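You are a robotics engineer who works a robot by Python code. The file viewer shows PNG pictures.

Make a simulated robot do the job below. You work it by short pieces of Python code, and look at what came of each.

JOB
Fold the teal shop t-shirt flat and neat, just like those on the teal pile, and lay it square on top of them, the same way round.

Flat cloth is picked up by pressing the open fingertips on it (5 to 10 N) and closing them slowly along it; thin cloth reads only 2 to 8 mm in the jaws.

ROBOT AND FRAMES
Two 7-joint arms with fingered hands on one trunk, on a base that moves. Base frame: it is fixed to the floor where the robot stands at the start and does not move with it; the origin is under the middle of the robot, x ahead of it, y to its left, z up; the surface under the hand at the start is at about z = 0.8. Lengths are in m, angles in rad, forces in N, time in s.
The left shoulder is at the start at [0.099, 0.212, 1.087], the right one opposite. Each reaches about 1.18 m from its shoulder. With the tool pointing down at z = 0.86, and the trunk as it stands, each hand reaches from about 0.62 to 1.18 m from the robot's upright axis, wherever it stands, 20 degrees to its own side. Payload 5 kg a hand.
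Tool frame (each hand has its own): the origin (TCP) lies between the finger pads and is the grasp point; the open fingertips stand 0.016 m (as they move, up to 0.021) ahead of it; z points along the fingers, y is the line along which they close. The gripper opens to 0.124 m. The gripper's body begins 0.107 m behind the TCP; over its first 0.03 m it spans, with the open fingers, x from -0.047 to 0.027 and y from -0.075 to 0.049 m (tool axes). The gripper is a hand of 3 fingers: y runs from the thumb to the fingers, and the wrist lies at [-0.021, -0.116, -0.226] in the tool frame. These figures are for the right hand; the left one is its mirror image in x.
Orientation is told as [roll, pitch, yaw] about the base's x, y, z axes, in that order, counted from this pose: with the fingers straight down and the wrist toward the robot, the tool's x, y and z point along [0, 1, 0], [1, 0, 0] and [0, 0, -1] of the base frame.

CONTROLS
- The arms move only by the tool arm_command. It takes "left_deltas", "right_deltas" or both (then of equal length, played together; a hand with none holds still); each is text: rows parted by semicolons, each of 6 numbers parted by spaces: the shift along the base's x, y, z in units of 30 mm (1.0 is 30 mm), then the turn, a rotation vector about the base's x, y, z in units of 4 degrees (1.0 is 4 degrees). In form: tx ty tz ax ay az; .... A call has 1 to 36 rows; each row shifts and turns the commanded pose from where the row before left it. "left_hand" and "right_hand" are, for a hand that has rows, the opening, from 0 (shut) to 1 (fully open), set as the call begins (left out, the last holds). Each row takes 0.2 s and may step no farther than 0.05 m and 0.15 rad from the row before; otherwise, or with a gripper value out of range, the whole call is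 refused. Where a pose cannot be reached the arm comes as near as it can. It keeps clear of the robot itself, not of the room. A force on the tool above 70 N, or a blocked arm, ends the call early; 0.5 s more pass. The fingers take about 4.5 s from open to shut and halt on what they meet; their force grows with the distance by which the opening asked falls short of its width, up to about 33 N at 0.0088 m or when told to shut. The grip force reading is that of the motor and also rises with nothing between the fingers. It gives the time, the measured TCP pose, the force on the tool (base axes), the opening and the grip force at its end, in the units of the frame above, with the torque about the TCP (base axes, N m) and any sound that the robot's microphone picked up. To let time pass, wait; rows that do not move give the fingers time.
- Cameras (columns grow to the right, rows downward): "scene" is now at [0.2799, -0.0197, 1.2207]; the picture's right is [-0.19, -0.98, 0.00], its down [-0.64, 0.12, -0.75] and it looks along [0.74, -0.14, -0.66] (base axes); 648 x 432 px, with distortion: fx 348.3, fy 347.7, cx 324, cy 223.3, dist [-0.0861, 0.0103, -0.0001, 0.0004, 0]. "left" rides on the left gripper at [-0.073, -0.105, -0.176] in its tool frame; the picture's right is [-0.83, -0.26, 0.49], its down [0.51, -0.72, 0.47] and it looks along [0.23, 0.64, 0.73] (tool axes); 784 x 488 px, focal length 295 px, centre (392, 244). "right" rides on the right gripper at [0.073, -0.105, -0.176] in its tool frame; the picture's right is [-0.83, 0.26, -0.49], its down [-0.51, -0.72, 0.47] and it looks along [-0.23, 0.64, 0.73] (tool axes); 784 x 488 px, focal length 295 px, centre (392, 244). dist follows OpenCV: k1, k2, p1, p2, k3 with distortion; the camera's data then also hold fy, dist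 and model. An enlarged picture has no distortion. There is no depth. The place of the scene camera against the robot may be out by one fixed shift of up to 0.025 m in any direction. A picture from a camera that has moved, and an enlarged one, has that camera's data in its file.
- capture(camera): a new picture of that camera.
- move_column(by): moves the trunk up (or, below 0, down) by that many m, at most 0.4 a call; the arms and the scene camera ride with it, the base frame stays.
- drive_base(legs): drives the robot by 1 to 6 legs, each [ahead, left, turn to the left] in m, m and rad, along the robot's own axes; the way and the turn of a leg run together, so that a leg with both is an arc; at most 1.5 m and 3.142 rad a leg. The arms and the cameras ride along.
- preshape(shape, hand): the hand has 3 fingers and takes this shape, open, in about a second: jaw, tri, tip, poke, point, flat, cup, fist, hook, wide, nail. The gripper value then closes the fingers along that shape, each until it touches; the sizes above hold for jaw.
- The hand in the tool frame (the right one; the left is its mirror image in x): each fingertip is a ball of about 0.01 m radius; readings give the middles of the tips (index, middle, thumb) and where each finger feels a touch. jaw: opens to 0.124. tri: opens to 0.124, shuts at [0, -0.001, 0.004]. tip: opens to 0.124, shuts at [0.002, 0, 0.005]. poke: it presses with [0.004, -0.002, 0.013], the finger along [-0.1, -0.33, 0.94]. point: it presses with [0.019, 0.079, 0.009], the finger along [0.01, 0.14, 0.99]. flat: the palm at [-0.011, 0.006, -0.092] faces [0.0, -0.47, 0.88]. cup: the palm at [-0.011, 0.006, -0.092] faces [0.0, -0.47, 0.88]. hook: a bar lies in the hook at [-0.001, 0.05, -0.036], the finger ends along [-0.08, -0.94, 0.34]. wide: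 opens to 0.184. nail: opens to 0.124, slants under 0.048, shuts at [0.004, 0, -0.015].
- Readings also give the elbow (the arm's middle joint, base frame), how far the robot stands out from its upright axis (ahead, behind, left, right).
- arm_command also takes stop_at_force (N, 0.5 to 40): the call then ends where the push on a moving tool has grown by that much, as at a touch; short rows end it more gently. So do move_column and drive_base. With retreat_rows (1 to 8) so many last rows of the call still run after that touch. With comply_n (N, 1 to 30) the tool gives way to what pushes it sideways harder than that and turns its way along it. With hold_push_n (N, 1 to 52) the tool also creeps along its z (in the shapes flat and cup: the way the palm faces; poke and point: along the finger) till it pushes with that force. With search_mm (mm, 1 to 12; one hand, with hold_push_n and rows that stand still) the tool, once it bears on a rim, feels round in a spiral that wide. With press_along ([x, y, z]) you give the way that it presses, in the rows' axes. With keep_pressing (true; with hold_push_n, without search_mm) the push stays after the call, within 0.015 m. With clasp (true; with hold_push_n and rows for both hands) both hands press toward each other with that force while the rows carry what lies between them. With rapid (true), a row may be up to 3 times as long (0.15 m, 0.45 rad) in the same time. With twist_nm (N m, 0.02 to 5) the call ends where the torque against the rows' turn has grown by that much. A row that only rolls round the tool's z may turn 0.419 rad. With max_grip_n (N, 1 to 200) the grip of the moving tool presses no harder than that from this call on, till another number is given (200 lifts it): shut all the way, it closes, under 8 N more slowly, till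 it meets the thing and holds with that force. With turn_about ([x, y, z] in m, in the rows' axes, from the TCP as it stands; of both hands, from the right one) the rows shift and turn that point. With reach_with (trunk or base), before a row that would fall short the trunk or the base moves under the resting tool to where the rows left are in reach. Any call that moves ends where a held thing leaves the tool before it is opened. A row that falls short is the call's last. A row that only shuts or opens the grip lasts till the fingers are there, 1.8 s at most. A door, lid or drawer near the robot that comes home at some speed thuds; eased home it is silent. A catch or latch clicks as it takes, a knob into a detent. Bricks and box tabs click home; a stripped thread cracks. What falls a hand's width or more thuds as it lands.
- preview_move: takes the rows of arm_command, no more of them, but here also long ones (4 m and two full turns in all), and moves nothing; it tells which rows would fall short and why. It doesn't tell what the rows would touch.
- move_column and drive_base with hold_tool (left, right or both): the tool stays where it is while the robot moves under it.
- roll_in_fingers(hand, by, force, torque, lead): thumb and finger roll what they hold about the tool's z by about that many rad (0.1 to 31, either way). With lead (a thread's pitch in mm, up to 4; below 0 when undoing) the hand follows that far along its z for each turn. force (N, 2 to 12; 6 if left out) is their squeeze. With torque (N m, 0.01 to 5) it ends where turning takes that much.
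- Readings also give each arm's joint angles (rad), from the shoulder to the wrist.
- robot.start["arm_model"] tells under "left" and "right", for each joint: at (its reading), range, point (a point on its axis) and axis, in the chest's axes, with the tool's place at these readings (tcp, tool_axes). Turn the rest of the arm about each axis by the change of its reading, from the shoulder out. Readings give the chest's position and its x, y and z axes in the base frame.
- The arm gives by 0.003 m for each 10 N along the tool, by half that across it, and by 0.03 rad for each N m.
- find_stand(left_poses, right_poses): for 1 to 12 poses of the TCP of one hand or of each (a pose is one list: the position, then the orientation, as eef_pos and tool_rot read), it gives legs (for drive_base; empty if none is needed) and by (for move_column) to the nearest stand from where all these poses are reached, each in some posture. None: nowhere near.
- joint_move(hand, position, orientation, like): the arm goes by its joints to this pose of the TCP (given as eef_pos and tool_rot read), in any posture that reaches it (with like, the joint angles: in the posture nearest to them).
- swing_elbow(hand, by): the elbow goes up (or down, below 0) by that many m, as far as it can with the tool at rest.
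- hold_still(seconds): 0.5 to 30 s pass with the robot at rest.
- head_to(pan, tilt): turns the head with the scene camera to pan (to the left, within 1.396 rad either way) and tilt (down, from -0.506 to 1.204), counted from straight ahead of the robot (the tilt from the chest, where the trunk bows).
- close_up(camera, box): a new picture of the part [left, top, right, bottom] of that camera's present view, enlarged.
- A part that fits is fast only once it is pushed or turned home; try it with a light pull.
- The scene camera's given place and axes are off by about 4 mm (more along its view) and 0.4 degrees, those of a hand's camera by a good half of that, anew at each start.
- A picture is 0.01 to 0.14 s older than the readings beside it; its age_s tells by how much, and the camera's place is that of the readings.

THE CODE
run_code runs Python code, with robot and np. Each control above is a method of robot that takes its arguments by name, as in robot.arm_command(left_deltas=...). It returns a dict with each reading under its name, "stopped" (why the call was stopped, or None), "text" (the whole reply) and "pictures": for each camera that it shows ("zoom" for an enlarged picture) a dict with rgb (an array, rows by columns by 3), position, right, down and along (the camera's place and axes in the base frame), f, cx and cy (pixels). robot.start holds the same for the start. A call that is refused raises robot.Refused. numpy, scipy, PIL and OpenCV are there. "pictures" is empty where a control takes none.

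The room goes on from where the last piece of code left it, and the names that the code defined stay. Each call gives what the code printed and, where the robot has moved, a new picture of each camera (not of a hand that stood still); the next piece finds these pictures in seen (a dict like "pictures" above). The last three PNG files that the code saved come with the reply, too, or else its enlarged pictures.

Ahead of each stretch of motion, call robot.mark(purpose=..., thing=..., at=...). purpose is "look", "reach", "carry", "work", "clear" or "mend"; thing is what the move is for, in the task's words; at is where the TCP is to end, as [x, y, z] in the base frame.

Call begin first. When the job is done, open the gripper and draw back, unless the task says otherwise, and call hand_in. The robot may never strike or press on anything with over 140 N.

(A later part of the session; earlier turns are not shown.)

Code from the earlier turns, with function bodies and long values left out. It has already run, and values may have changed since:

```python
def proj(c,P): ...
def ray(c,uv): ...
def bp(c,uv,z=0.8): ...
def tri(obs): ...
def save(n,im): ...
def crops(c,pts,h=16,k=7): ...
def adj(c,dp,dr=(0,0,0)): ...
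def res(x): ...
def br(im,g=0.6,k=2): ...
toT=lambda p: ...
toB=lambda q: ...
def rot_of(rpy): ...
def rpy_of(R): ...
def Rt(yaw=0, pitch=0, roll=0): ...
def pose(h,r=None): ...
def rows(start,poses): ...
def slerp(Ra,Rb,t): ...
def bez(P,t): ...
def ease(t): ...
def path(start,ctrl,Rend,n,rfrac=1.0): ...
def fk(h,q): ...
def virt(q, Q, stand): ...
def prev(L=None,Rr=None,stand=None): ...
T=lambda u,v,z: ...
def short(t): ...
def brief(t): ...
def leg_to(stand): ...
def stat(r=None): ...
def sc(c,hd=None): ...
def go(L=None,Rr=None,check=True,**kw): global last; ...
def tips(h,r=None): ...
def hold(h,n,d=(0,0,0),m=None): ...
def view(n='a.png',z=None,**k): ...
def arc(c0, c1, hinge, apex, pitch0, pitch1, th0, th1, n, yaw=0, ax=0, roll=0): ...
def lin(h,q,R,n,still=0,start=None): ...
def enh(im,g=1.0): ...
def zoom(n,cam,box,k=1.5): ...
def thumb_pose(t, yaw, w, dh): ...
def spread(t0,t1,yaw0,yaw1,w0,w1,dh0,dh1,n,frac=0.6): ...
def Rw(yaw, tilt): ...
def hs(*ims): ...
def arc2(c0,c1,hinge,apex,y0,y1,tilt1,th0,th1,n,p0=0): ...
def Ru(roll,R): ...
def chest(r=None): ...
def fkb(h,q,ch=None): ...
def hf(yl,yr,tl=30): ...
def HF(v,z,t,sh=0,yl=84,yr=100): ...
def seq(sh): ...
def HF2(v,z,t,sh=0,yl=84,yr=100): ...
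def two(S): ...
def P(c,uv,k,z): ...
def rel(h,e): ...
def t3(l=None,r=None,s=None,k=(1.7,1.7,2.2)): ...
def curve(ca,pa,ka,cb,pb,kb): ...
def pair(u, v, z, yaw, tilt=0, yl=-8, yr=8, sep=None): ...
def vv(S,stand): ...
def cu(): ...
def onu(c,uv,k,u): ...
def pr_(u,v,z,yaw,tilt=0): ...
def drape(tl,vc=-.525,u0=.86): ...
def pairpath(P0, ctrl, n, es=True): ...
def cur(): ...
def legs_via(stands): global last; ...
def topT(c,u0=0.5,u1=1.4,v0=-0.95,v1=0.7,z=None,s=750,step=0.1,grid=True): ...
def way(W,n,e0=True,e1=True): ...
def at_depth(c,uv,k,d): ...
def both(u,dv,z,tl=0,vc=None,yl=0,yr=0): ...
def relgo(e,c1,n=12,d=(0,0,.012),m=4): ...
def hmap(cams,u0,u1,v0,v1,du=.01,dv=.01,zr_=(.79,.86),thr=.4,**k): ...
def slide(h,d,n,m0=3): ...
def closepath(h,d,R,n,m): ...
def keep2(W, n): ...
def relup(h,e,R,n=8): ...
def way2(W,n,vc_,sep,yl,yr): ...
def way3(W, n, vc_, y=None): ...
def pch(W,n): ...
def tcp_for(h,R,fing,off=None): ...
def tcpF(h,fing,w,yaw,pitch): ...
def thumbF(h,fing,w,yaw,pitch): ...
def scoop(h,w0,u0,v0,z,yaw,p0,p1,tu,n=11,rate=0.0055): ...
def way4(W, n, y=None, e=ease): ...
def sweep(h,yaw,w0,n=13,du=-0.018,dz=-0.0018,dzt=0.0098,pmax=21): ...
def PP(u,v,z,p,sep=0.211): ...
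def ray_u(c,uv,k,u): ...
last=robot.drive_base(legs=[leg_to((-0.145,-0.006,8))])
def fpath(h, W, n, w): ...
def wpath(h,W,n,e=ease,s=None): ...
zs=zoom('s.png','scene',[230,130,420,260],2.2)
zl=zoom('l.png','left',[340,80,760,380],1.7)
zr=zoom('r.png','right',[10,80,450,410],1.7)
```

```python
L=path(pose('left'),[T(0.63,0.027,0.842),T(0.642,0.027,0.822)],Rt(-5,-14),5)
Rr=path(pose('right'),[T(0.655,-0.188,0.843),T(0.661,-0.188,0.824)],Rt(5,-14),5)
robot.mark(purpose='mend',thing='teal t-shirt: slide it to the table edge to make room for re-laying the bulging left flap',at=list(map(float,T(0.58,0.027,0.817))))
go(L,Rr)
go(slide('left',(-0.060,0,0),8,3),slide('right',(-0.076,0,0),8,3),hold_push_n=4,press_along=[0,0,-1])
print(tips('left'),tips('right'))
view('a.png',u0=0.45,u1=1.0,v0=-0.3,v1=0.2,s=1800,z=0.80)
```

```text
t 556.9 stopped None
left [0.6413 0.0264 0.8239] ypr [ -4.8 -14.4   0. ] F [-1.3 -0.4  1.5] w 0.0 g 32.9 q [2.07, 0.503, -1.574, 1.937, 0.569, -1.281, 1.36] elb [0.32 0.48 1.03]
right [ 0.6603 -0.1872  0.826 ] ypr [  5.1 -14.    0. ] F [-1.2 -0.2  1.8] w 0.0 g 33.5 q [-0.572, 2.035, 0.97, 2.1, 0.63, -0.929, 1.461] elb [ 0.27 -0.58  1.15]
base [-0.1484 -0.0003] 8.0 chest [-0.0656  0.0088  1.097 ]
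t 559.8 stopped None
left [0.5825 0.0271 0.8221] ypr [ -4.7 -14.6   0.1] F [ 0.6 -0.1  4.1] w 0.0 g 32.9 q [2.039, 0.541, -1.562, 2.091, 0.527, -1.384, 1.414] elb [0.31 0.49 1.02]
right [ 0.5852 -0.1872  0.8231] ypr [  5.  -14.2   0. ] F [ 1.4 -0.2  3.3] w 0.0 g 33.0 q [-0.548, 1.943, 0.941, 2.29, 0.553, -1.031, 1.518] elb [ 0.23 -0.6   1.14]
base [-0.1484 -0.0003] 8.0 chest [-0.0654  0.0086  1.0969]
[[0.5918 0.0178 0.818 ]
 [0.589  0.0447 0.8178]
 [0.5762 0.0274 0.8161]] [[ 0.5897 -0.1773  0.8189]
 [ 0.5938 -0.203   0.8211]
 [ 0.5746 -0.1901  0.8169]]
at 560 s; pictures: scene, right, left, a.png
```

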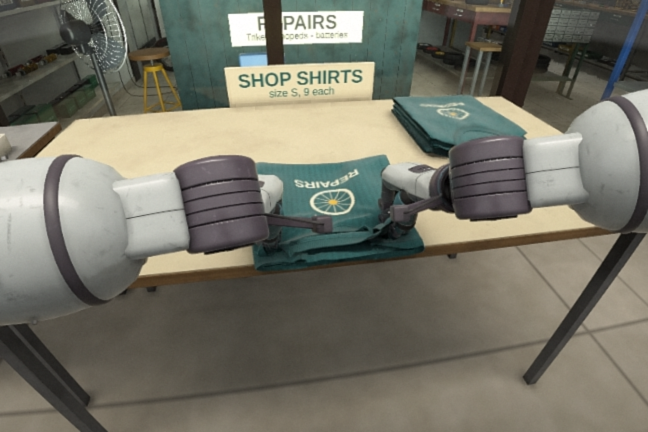

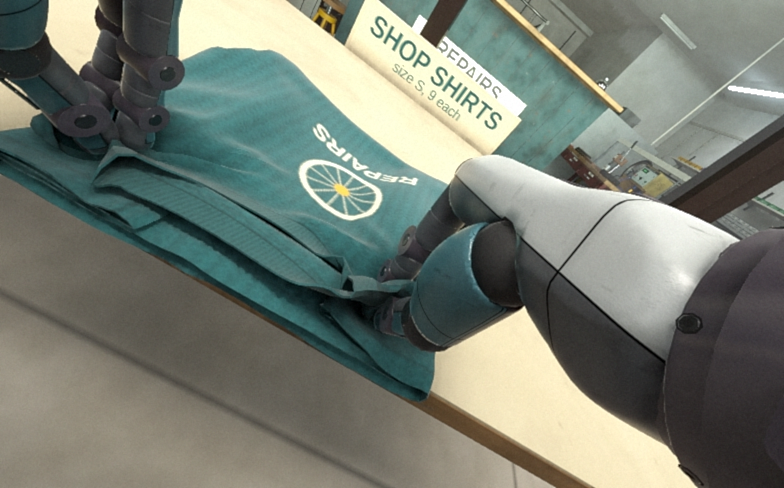

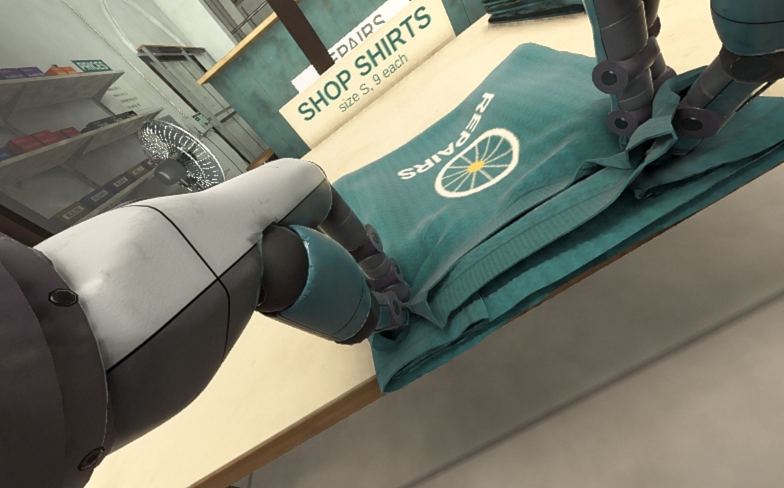

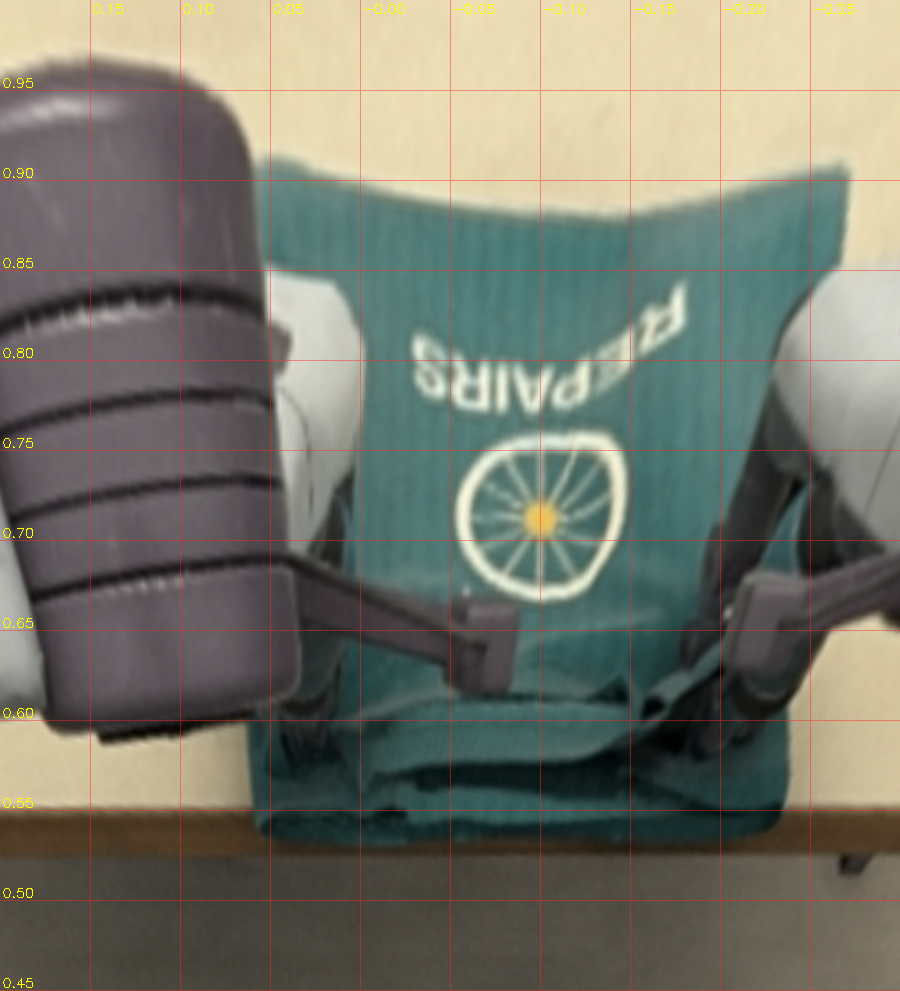

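```python
L=path(pose('left'),[T(0.585,0.027,0.90),T(0.64,0.024,1.015)],Rt(-5,-10),9)
Rr=path(pose('right'),[T(0.588,-0.188,0.89),T(0.63,-0.192,0.99)],Rt(5,-10),9)
robot.mark(purpose='mend',thing='teal t-shirt: open the half fold to re-lay the left flap',at=list(map(float,T(1.165,0.024,0.83))))
go(L,Rr)
print(toT(pose('left')[0]))
```

```text
t 562.5 stopped None
left [0.6397 0.0238 1.0126] ypr [-5.  -9.7  0. ] F [-1.1 -0.4 -1.1] w 0.0 g 33.1 q [2.278, 0.466, -1.382, 1.869, 0.951, -1.44, 1.171] elb [0.33 0.46 1.13]
right [ 0.629  -0.1921  0.9884] ypr [  5.1 -10.1   0.1] F [-0.   0.1 -0.8] w 0.0 g 32.8 q [-0.276, 1.998, 1.033, 2.129, 1.089, -1.08, 1.173] elb [ 0.23 -0.59  1.21]
base [-0.1484 -0.0003] 8.0 chest [-0.0652  0.0086  1.0979]
[0.6397 0.0238 1.0126]
at 563 s; pictures: scene, right, left
```

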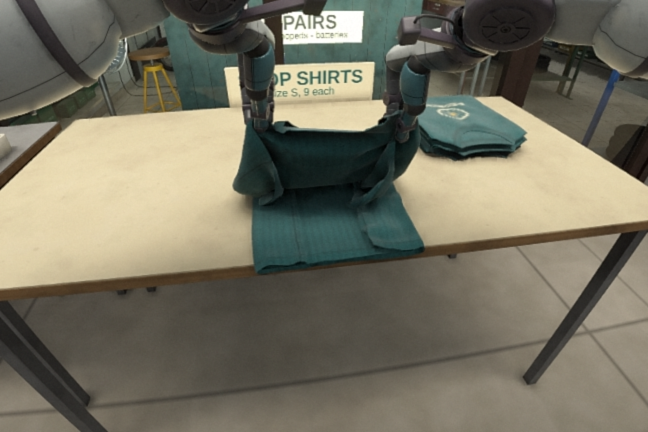

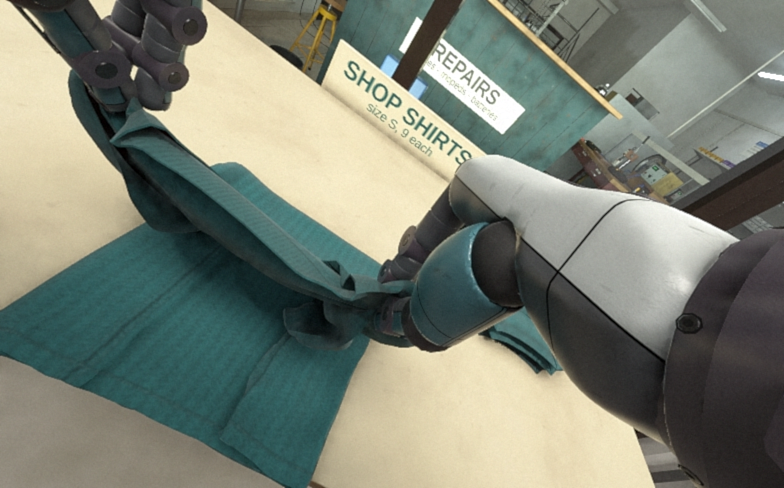

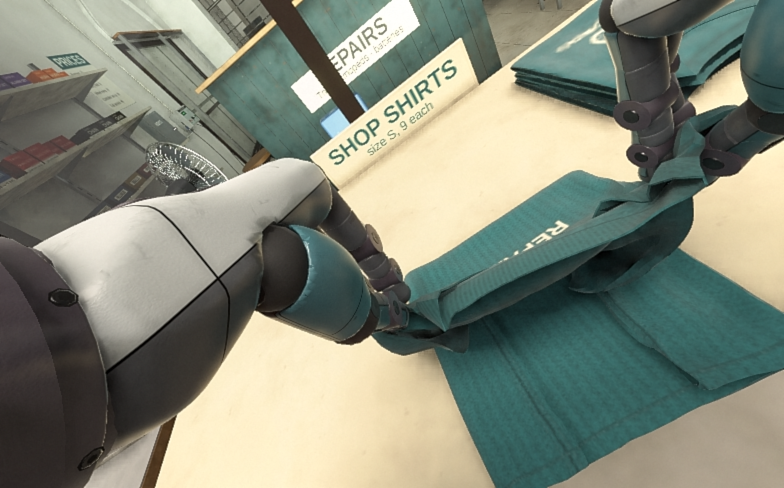

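```python
last=robot.drive_base(legs=[leg_to((0.21,0.0,8))]);stat()
zs=zoom('s.png','scene',[150,20,520,432],2.2)
```

```text
t 566.5 stopped None
left [0.9952 0.0225 1.0123] ypr [-5.  -9.8 -0.1] F [-0.6 -0.7 -0.9] w 0.0 g 33.0 q [2.278, 0.468, -1.381, 1.871, 0.949, -1.44, 1.173] elb [0.69 0.46 1.13]
right [ 0.9846 -0.1944  0.9873] ypr [ 5.1 -9.9  0.2] F [-0.4 -0.  -1. ] w 0.0 g 33.3 q [-0.276, 1.997, 1.033, 2.129, 1.093, -1.08, 1.171] elb [ 0.58 -0.59  1.21]
base [ 0.2026 -0.0044] 8.0 chest [0.2906 0.0072 1.0977]
at 567 s; pictures: scene, right, left, s.png
```

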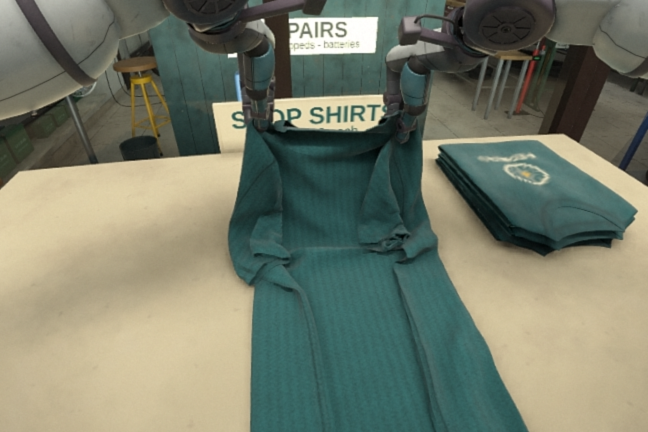

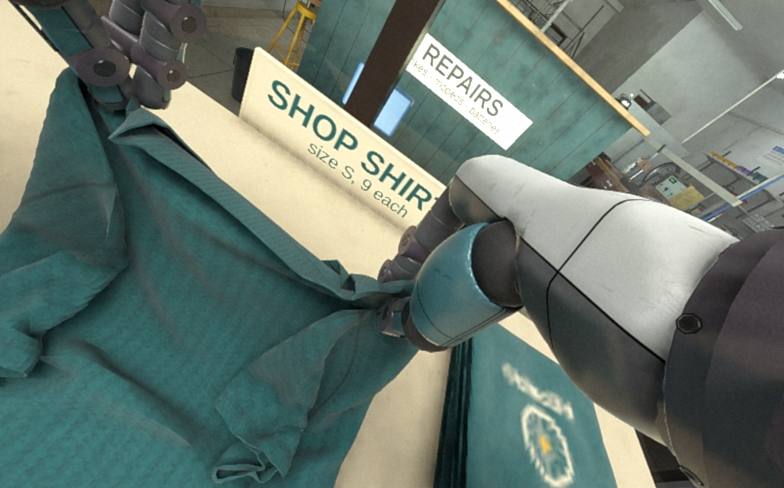

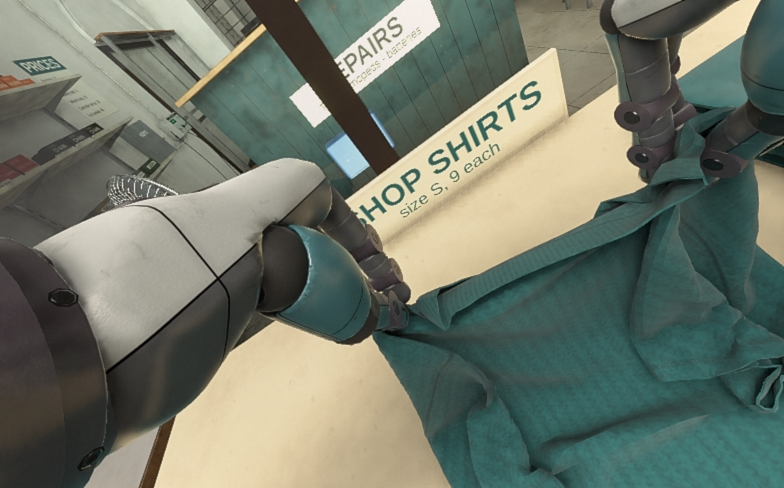

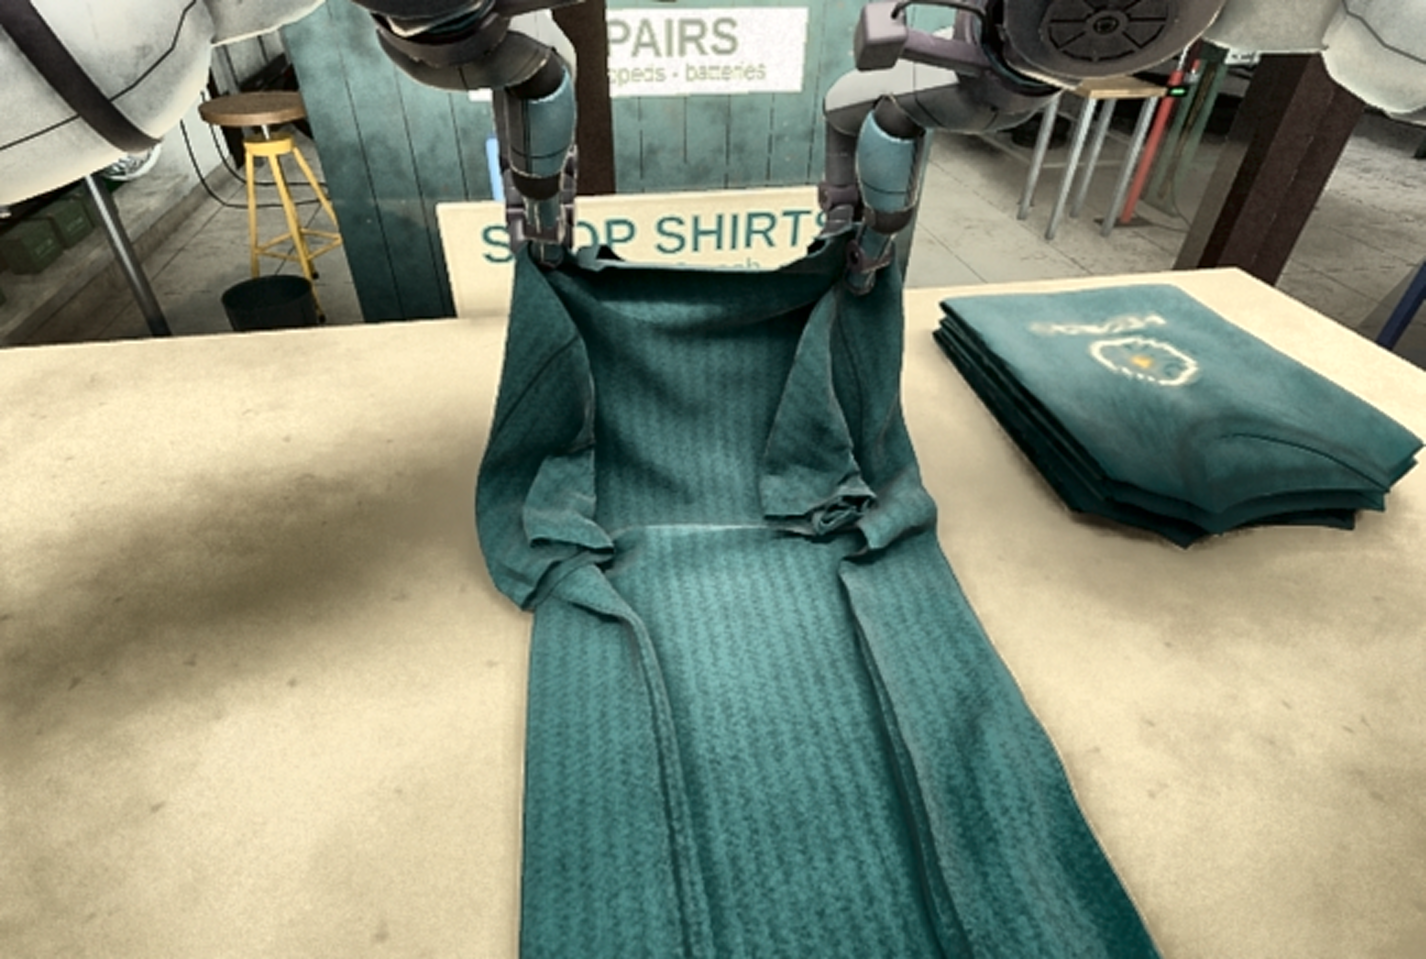

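```python
Rr,s=wpath('right',[(1.045,-0.194,0.935,6,-5),(1.10,-0.194,0.868,8,0),(1.128,-0.194,0.826,10,2)],12)
L,_=wpath('left',[(1.065,0.023,0.95,-5,-4),(1.13,0.023,0.874,-5,2),(1.165,0.023,0.823,-5,6)],12,s=s)
go(L,Rr)
zs=zoom('s.png','scene',[170,90,490,340],2.2)
view('a.png',u0=0.7,u1=1.25,v0=-0.3,v1=0.2,s=1800,z=0.805)
```

```text
t 569.9 stopped None
left [1.1645 0.0226 0.8234] ypr [-5.1  6.2 -0. ] F [-0.6 -0.7  0.4] w 0.0 g 33.0 q [2.107, 0.19, -1.457, 1.126, 1.086, -1.211, 0.759] elb [0.74 0.34 1.04]
right [ 1.1274 -0.1933  0.8261] ypr [10.2  1.9  0.1] F [-0.4  0.6  0. ] w 0.0 g 33.2 q [-0.581, 2.267, 0.981, 1.606, 1.333, -0.787, 0.841] elb [ 0.7  -0.5   1.18]
base [ 0.2028 -0.0044] 8.0 chest [0.2901 0.0073 1.0976]
at 571 s; pictures: scene, right, left, s.png, a.png
```

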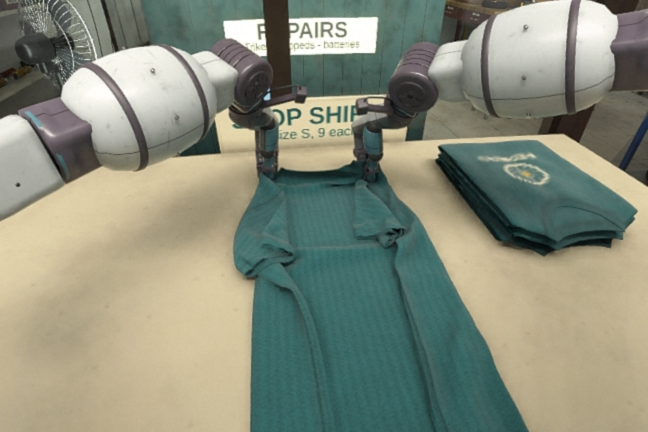

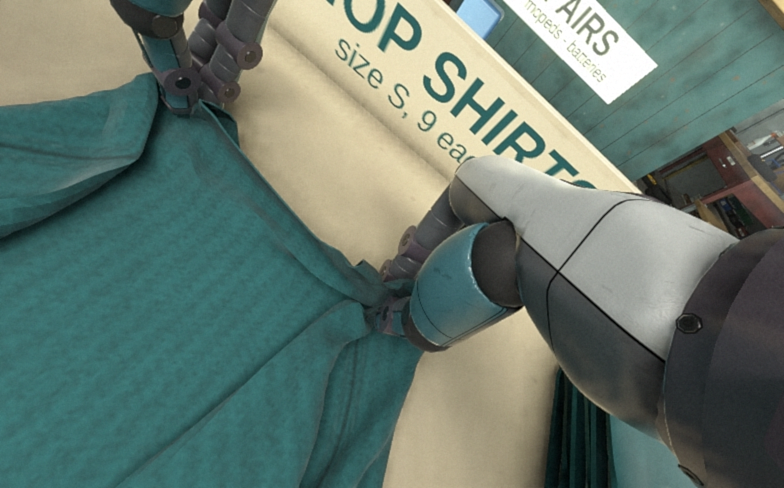

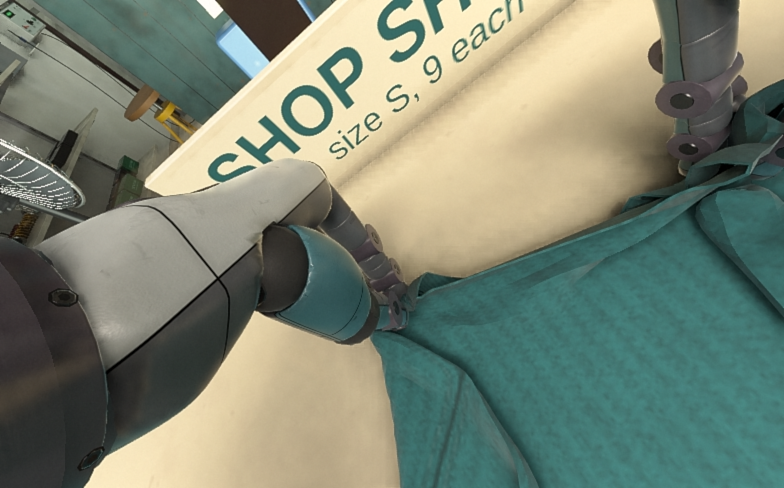

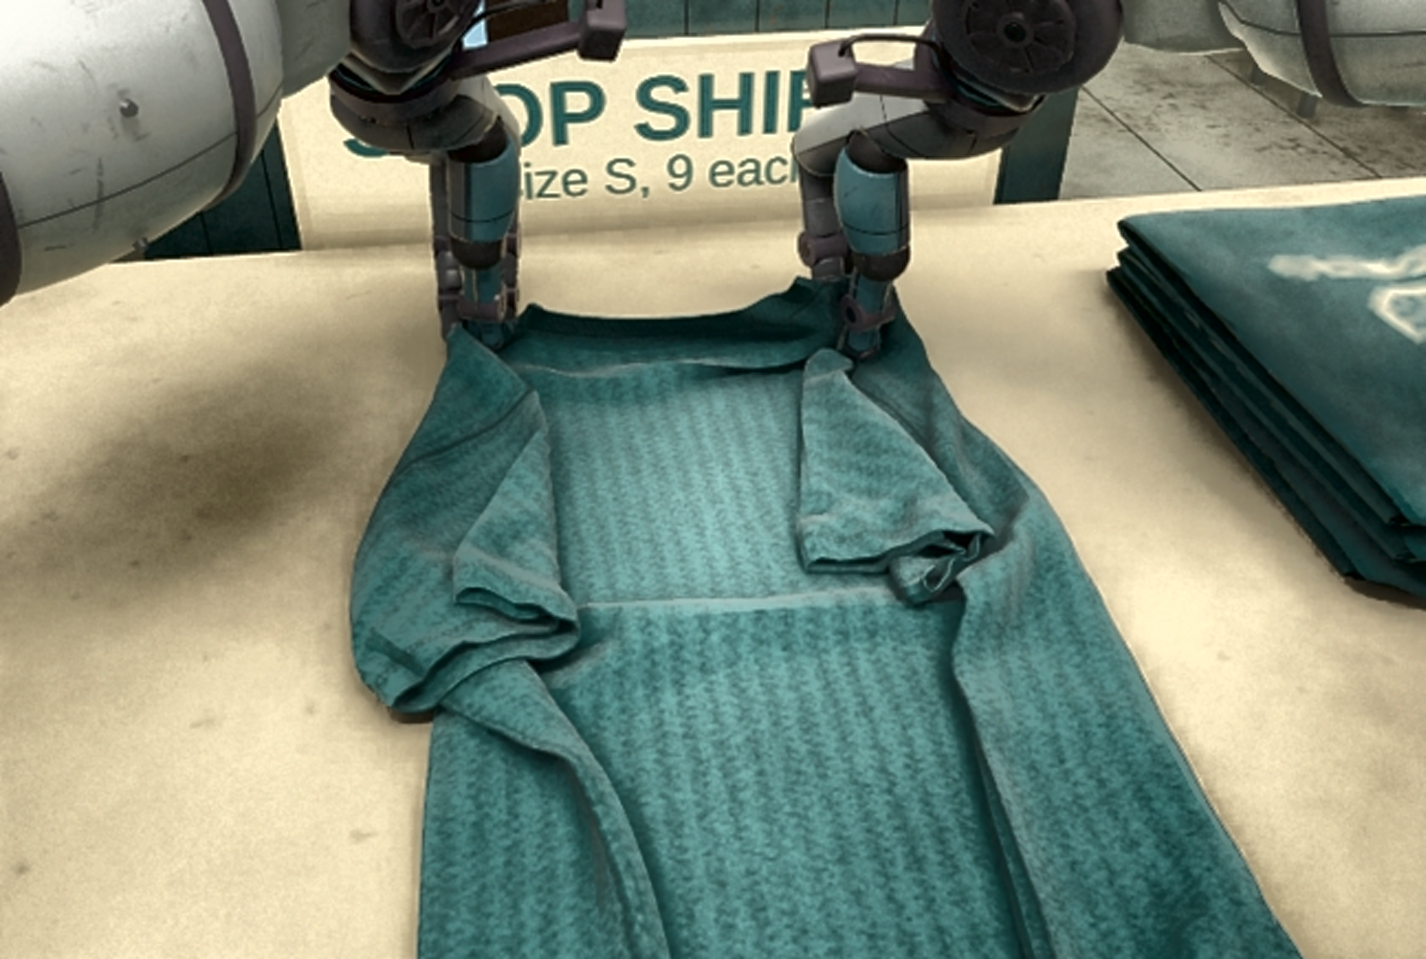

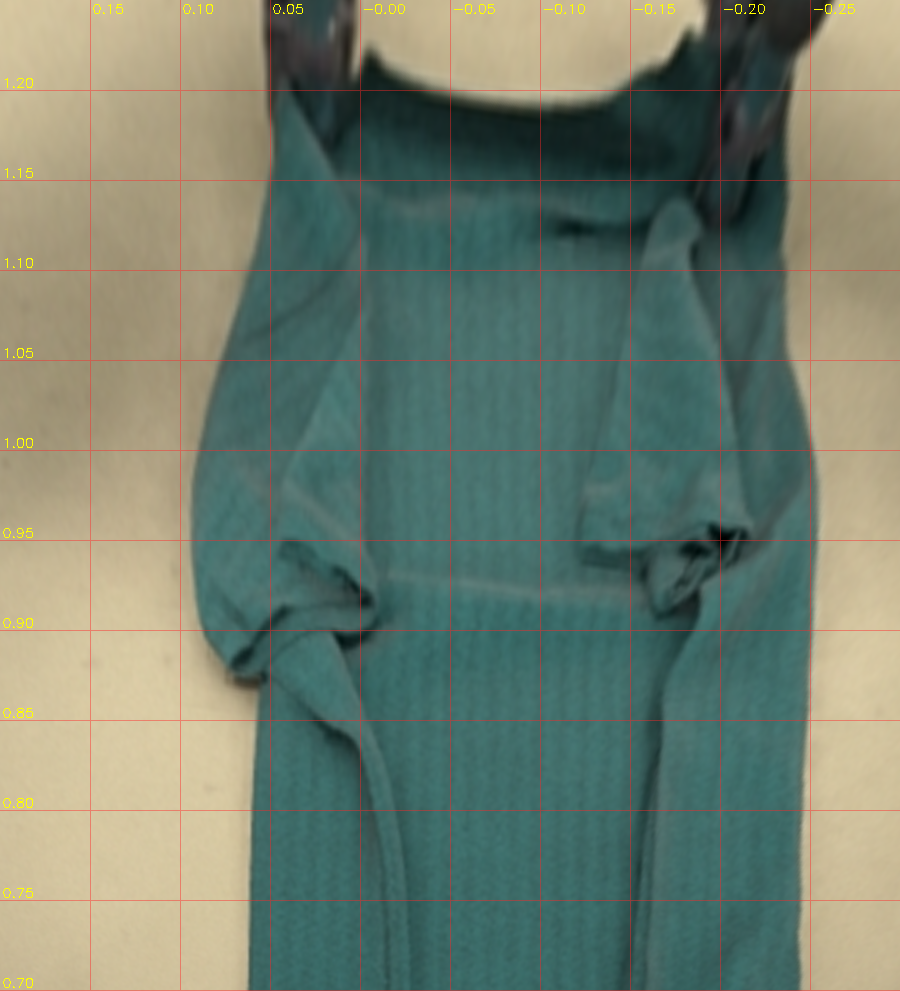

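```python
robot.mark(purpose='mend',thing='teal t-shirt: left cuff, to lay that sleeve across the back',at=list(map(float,T(0.955,0.04,0.835))))
p,R=pose('left')
L=[(p+toB((0.002*i,0,0)),R) for i in (1,2,3,4)]
L+=path(L[-1],[T(1.18,0.023,0.89),T(1.03,0.04,0.92),T(0.96,0.043,0.885)],Rt(-62,-4),14)
go(L,None,left_hand=0.036/0.124)
zs=zoom('s.png','scene',[190,140,400,310],2.2)
zl=zoom('l.png','left',[250,150,650,488],1.7)
```

```text
t 576.1 stopped None
left [0.96   0.0431 0.8854] ypr [-62.   -4.2   0.3] F [-0.8  0.5 -0.3] w 0.0365 g 0.0 q [2.012, 0.597, -1.288, 1.763, 1.51, -1.056, -0.098] elb [0.65 0.51 1.02]
right [ 1.1273 -0.1936  0.8263] ypr [10.2  1.8  0.1] F [-0.6 -0.3 -0.2] w 0.0 g 33.3 q [-0.581, 2.265, 0.981, 1.607, 1.33, -0.785, 0.843] elb [ 0.7  -0.5   1.18]
base [ 0.2028 -0.0044] 8.0 chest [0.29   0.0074 1.0979]
at 576 s; pictures: scene, left, s.png, l.png
```

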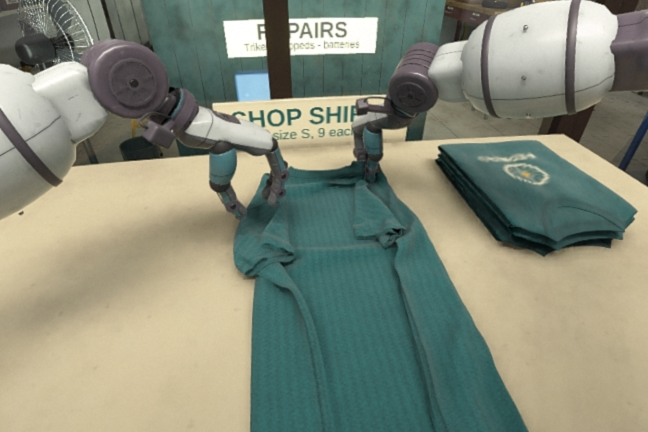

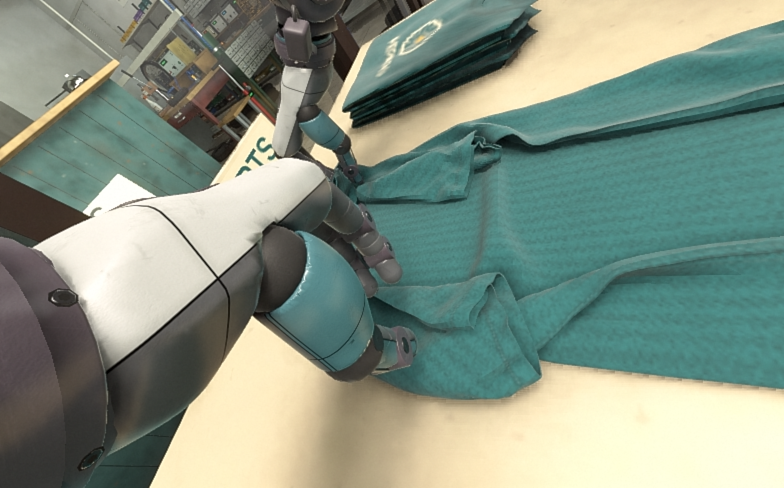

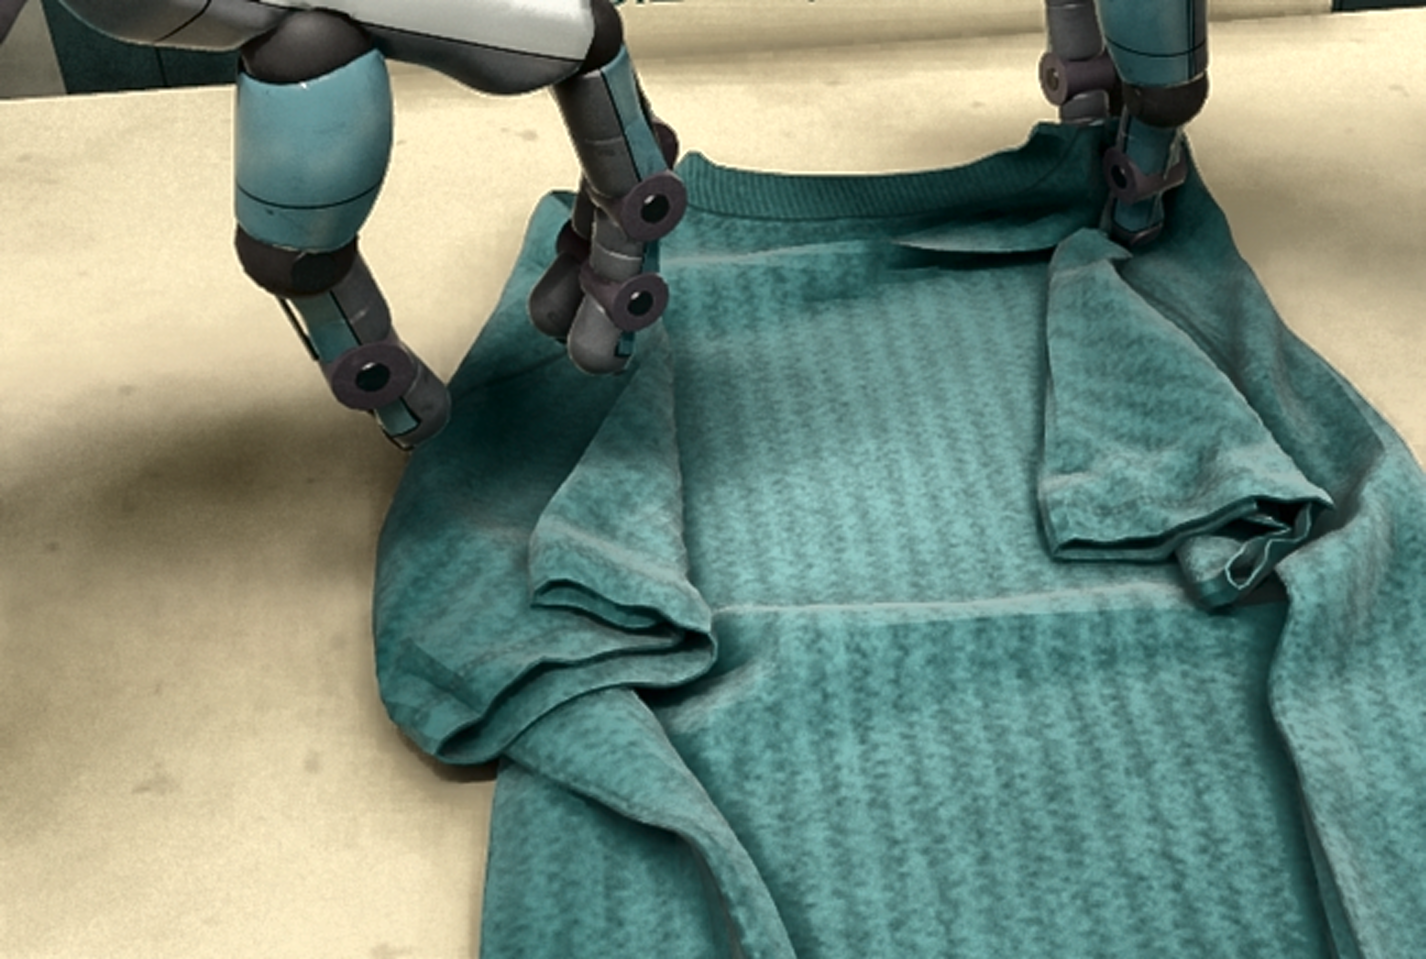

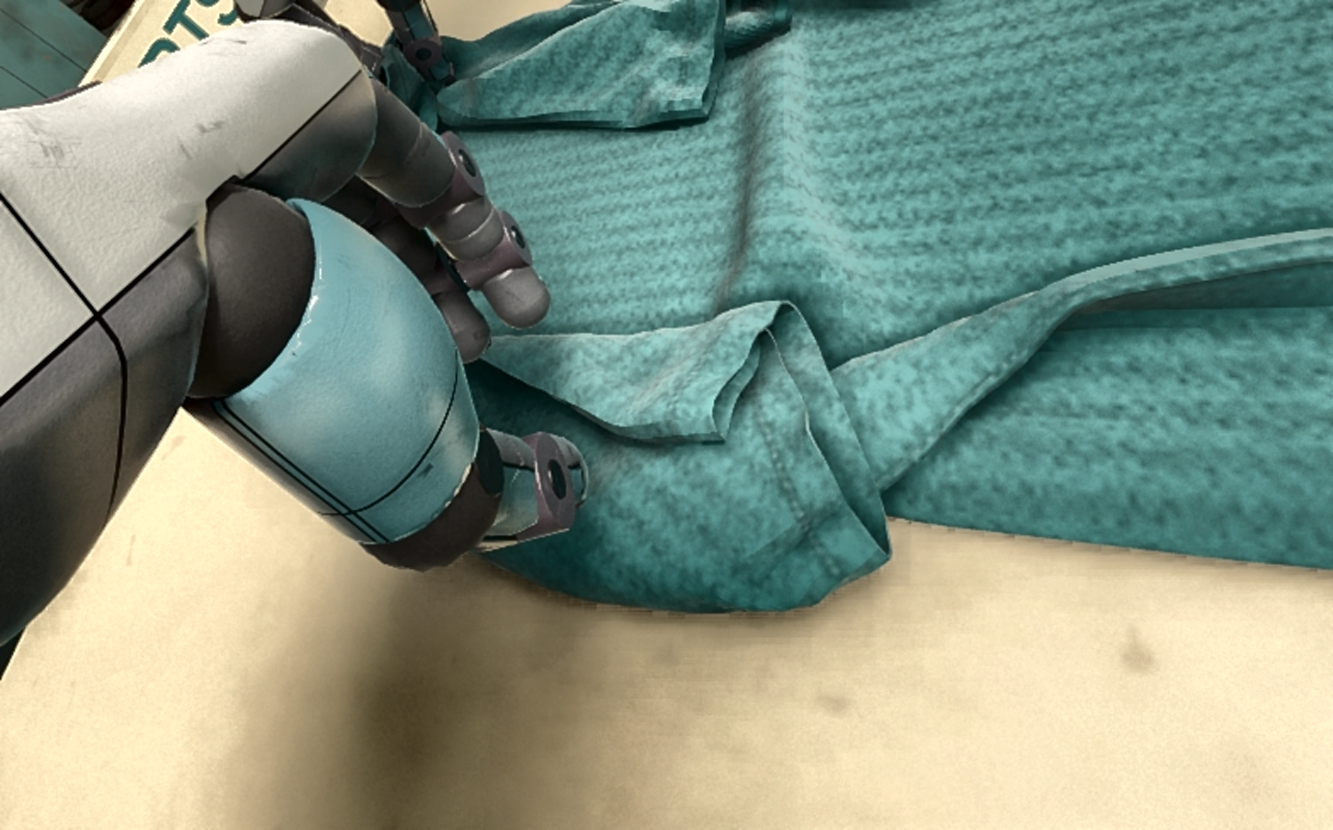

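```python
print('top corner',t3((723,440),None,(533,603)))
print('crease',t3((790,303),None,(715,640)))
print('bottom corner',t3((890,558),None,(440,762)))
print('edge kink',t3((625,437),None,(535,525)))
print('R cuff',t3((705,118),None,(1055,555)))
```

```text
top corner (array([0.9193, 0.0412, 0.8251]), array([0.0012, 0.0012]))
crease (array([ 0.9004, -0.0101,  0.8198]), array([0.0005, 0.0005]))
bottom corner (array([0.8746, 0.069 , 0.8085]), array([0.0015, 0.0015]))
edge kink (array([0.954 , 0.0406, 0.826 ]), array([0.0005, 0.0005]))
R cuff (array([ 0.946 , -0.1234,  0.7995]), array([0.0002, 0.0002]))
at 576 s; pictures: none, as the robot has not moved
```

```python
L=fpath('left',[(0.948,0.006,0.85,-78,6),(0.945,0.003,0.836,-80,8)],6,0.0365)
go(L,None)
L=[tcpF('left',(0.945,0.003,z),0.0365,-80,8) for z in (0.832,0.828,0.825,0.822,0.819,0.817,0.815)]
go(L,None,stop_at_force=1.5)
print(tips('left'))
zl=zoom('l.png','left',[300,200,560,400],1.7)
zs=zoom('s.png','scene',[210,200,340,300],2.2)
```

```text
t 577.8 stopped None
left [0.9364 0.03   0.8446] ypr [-80.2   8.1  -0.2] F [-0.2  0.5 -0.4] w 0.0365 g 0.1 q [2.032, 0.478, -1.342, 1.658, 1.627, -1.265, -0.401] elb [0.68 0.47 1.02]
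right [ 1.1273 -0.1933  0.8263] ypr [10.2  1.8  0.1] F [-0.6 -0.1 -0.2] w 0.0 g 32.8 q [-0.581, 2.265, 0.981, 1.607, 1.33, -0.785, 0.843] elb [ 0.7  -0.5   1.18]
base [ 0.2028 -0.0044] 8.0 chest [0.29   0.0076 1.0979]
t 579.7 stopped None
left [0.9362 0.0289 0.8237] ypr [-79.6   8.1  -0.1] F [-0.1  0.3  0.2] w 0.0365 g 0.1 q [2.012, 0.482, -1.363, 1.66, 1.604, -1.234, -0.398] elb [0.68 0.47 1.01]
right [ 1.1272 -0.1934  0.8263] ypr [10.2  1.8  0.1] F [-0.6 -0.2 -0.2] w 0.0 g 33.3 q [-0.583, 2.265, 0.979, 1.606, 1.33, -0.785, 0.843] elb [ 0.7  -0.5   1.18]
base [ 0.2028 -0.0044] 8.0 chest [0.2898 0.0073 1.0984]
[[0.9324 0.0003 0.8152]
 [0.9551 0.0054 0.8151]
 [0.9306 0.0577 0.8235]]
at 580 s; pictures: scene, left, l.png, s.png
```

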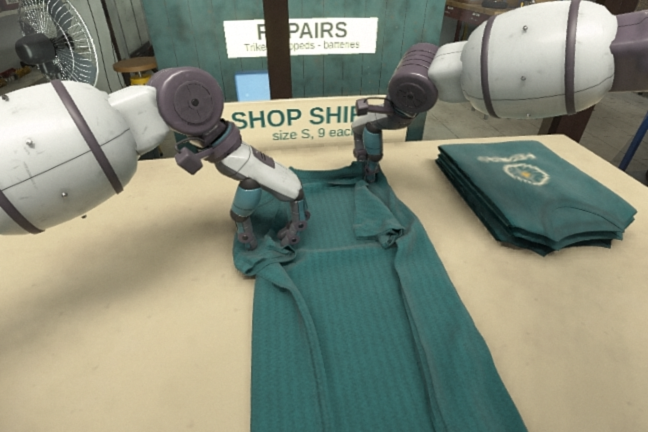

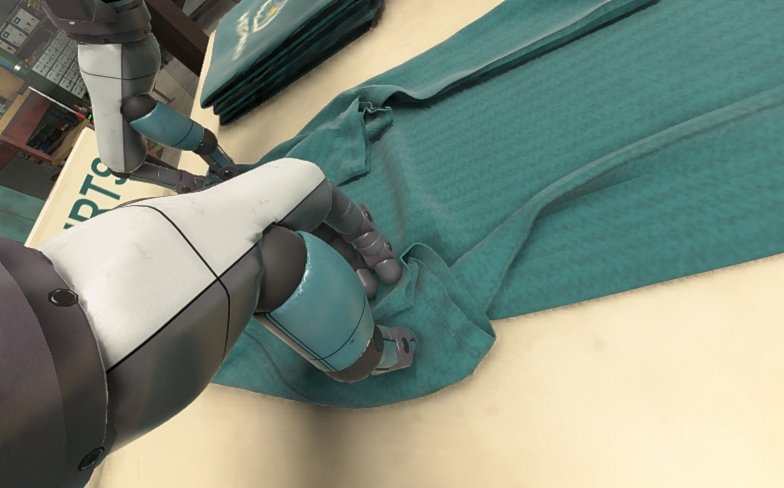

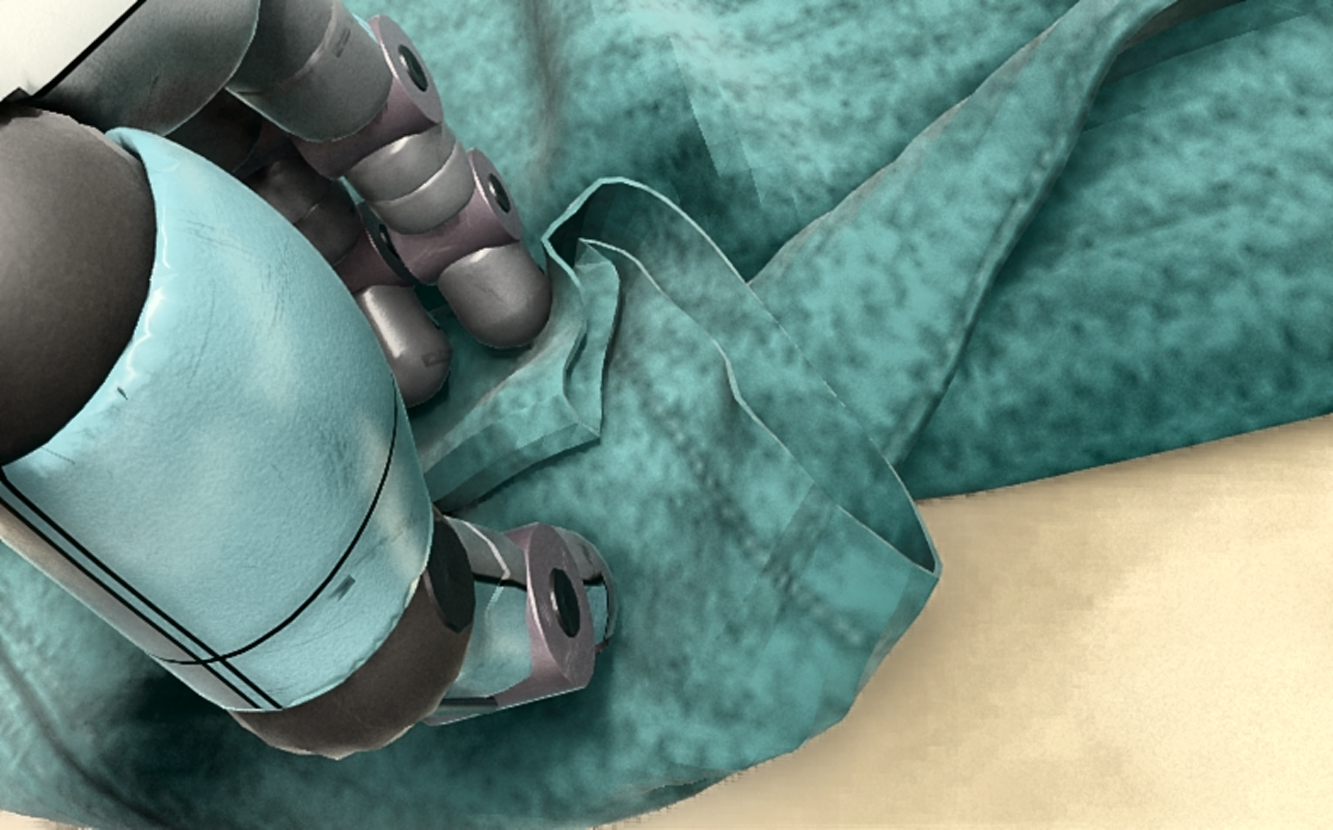

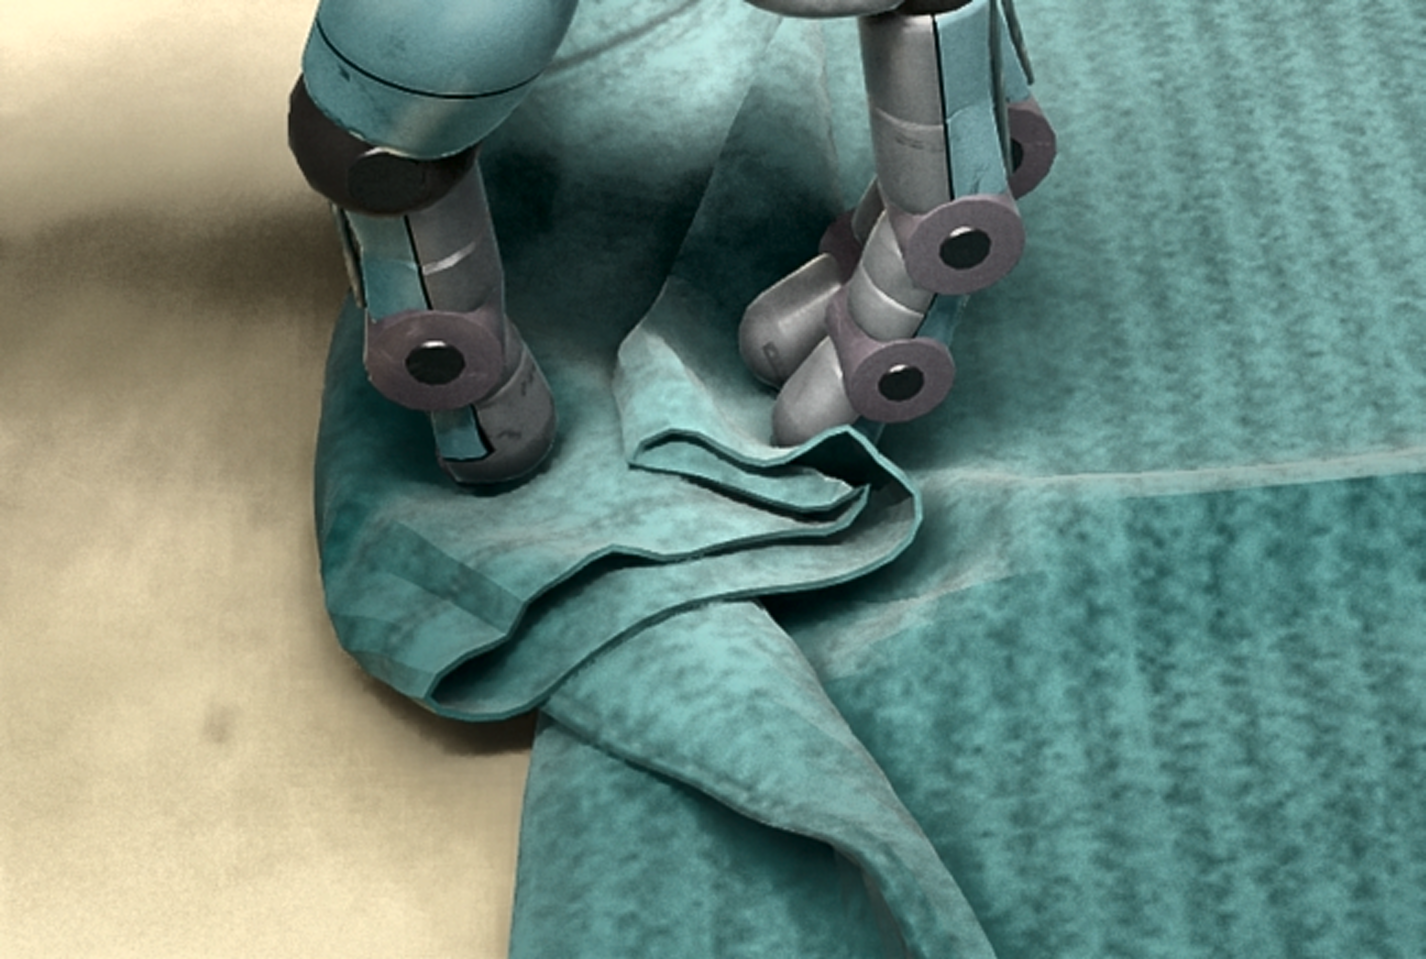

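```python
L=[tcpF('left',(0.9445,0.005+0.001*min(k,6),0.8155+0.0005*min(k,6)),max(0,0.0365-0.0055*k),-80,8+0.5*min(k,6)) for k in range(1,11)]
go(L,None,left_hand=0)
robot.mark(purpose='mend',thing='teal t-shirt: lay the left sleeve across the back',at=list(map(float,T(1.0,-0.15,0.835))))
L=path(pose('left'),[T(0.942,0.018,0.87),T(0.96,-0.03,0.895)],Rt(-66,-8),7)
go(L,None)
zs=zoom('s.png','scene',[190,140,400,310],2.2)
```

```text
t 582.0 stopped None
left [0.9389 0.0201 0.8256] ypr [-80.2  10.9   0.3] F [-0.4  0.3  0.2] w 0.0 g 33.4 q [2.033, 0.443, -1.381, 1.635, 1.588, -1.271, -0.386] elb [0.69 0.45 1.02]
right [ 1.1272 -0.1934  0.8263] ypr [10.2  1.8  0.1] F [-0.4 -0.3  0. ] w 0.0 g 32.9 q [-0.583, 2.265, 0.979, 1.606, 1.33, -0.785, 0.843] elb [ 0.7  -0.5   1.18]
base [ 0.2028 -0.0044] 8.0 chest [0.2898 0.0073 1.0984]
t 584.0 stopped None
left [ 0.9601 -0.0307  0.8953] ypr [-66.1  -7.9  -0.2] F [-1.1 -0.2 -0.5] w 0.0 g 32.9 q [1.998, 0.485, -1.267, 1.726, 1.503, -1.021, -0.11] elb [0.68 0.47 1.01]
right [ 1.1273 -0.1936  0.8262] ypr [10.2  1.9  0.1] F [-0.6 -0.5 -0.3] w 0.0 g 32.8 q [-0.581, 2.265, 0.981, 1.607, 1.33, -0.785, 0.843] elb [ 0.7  -0.5   1.18]
base [ 0.2028 -0.0044] 8.0 chest [0.2899 0.0072 1.0979]
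at 584 s; pictures: scene, left, s.png
```

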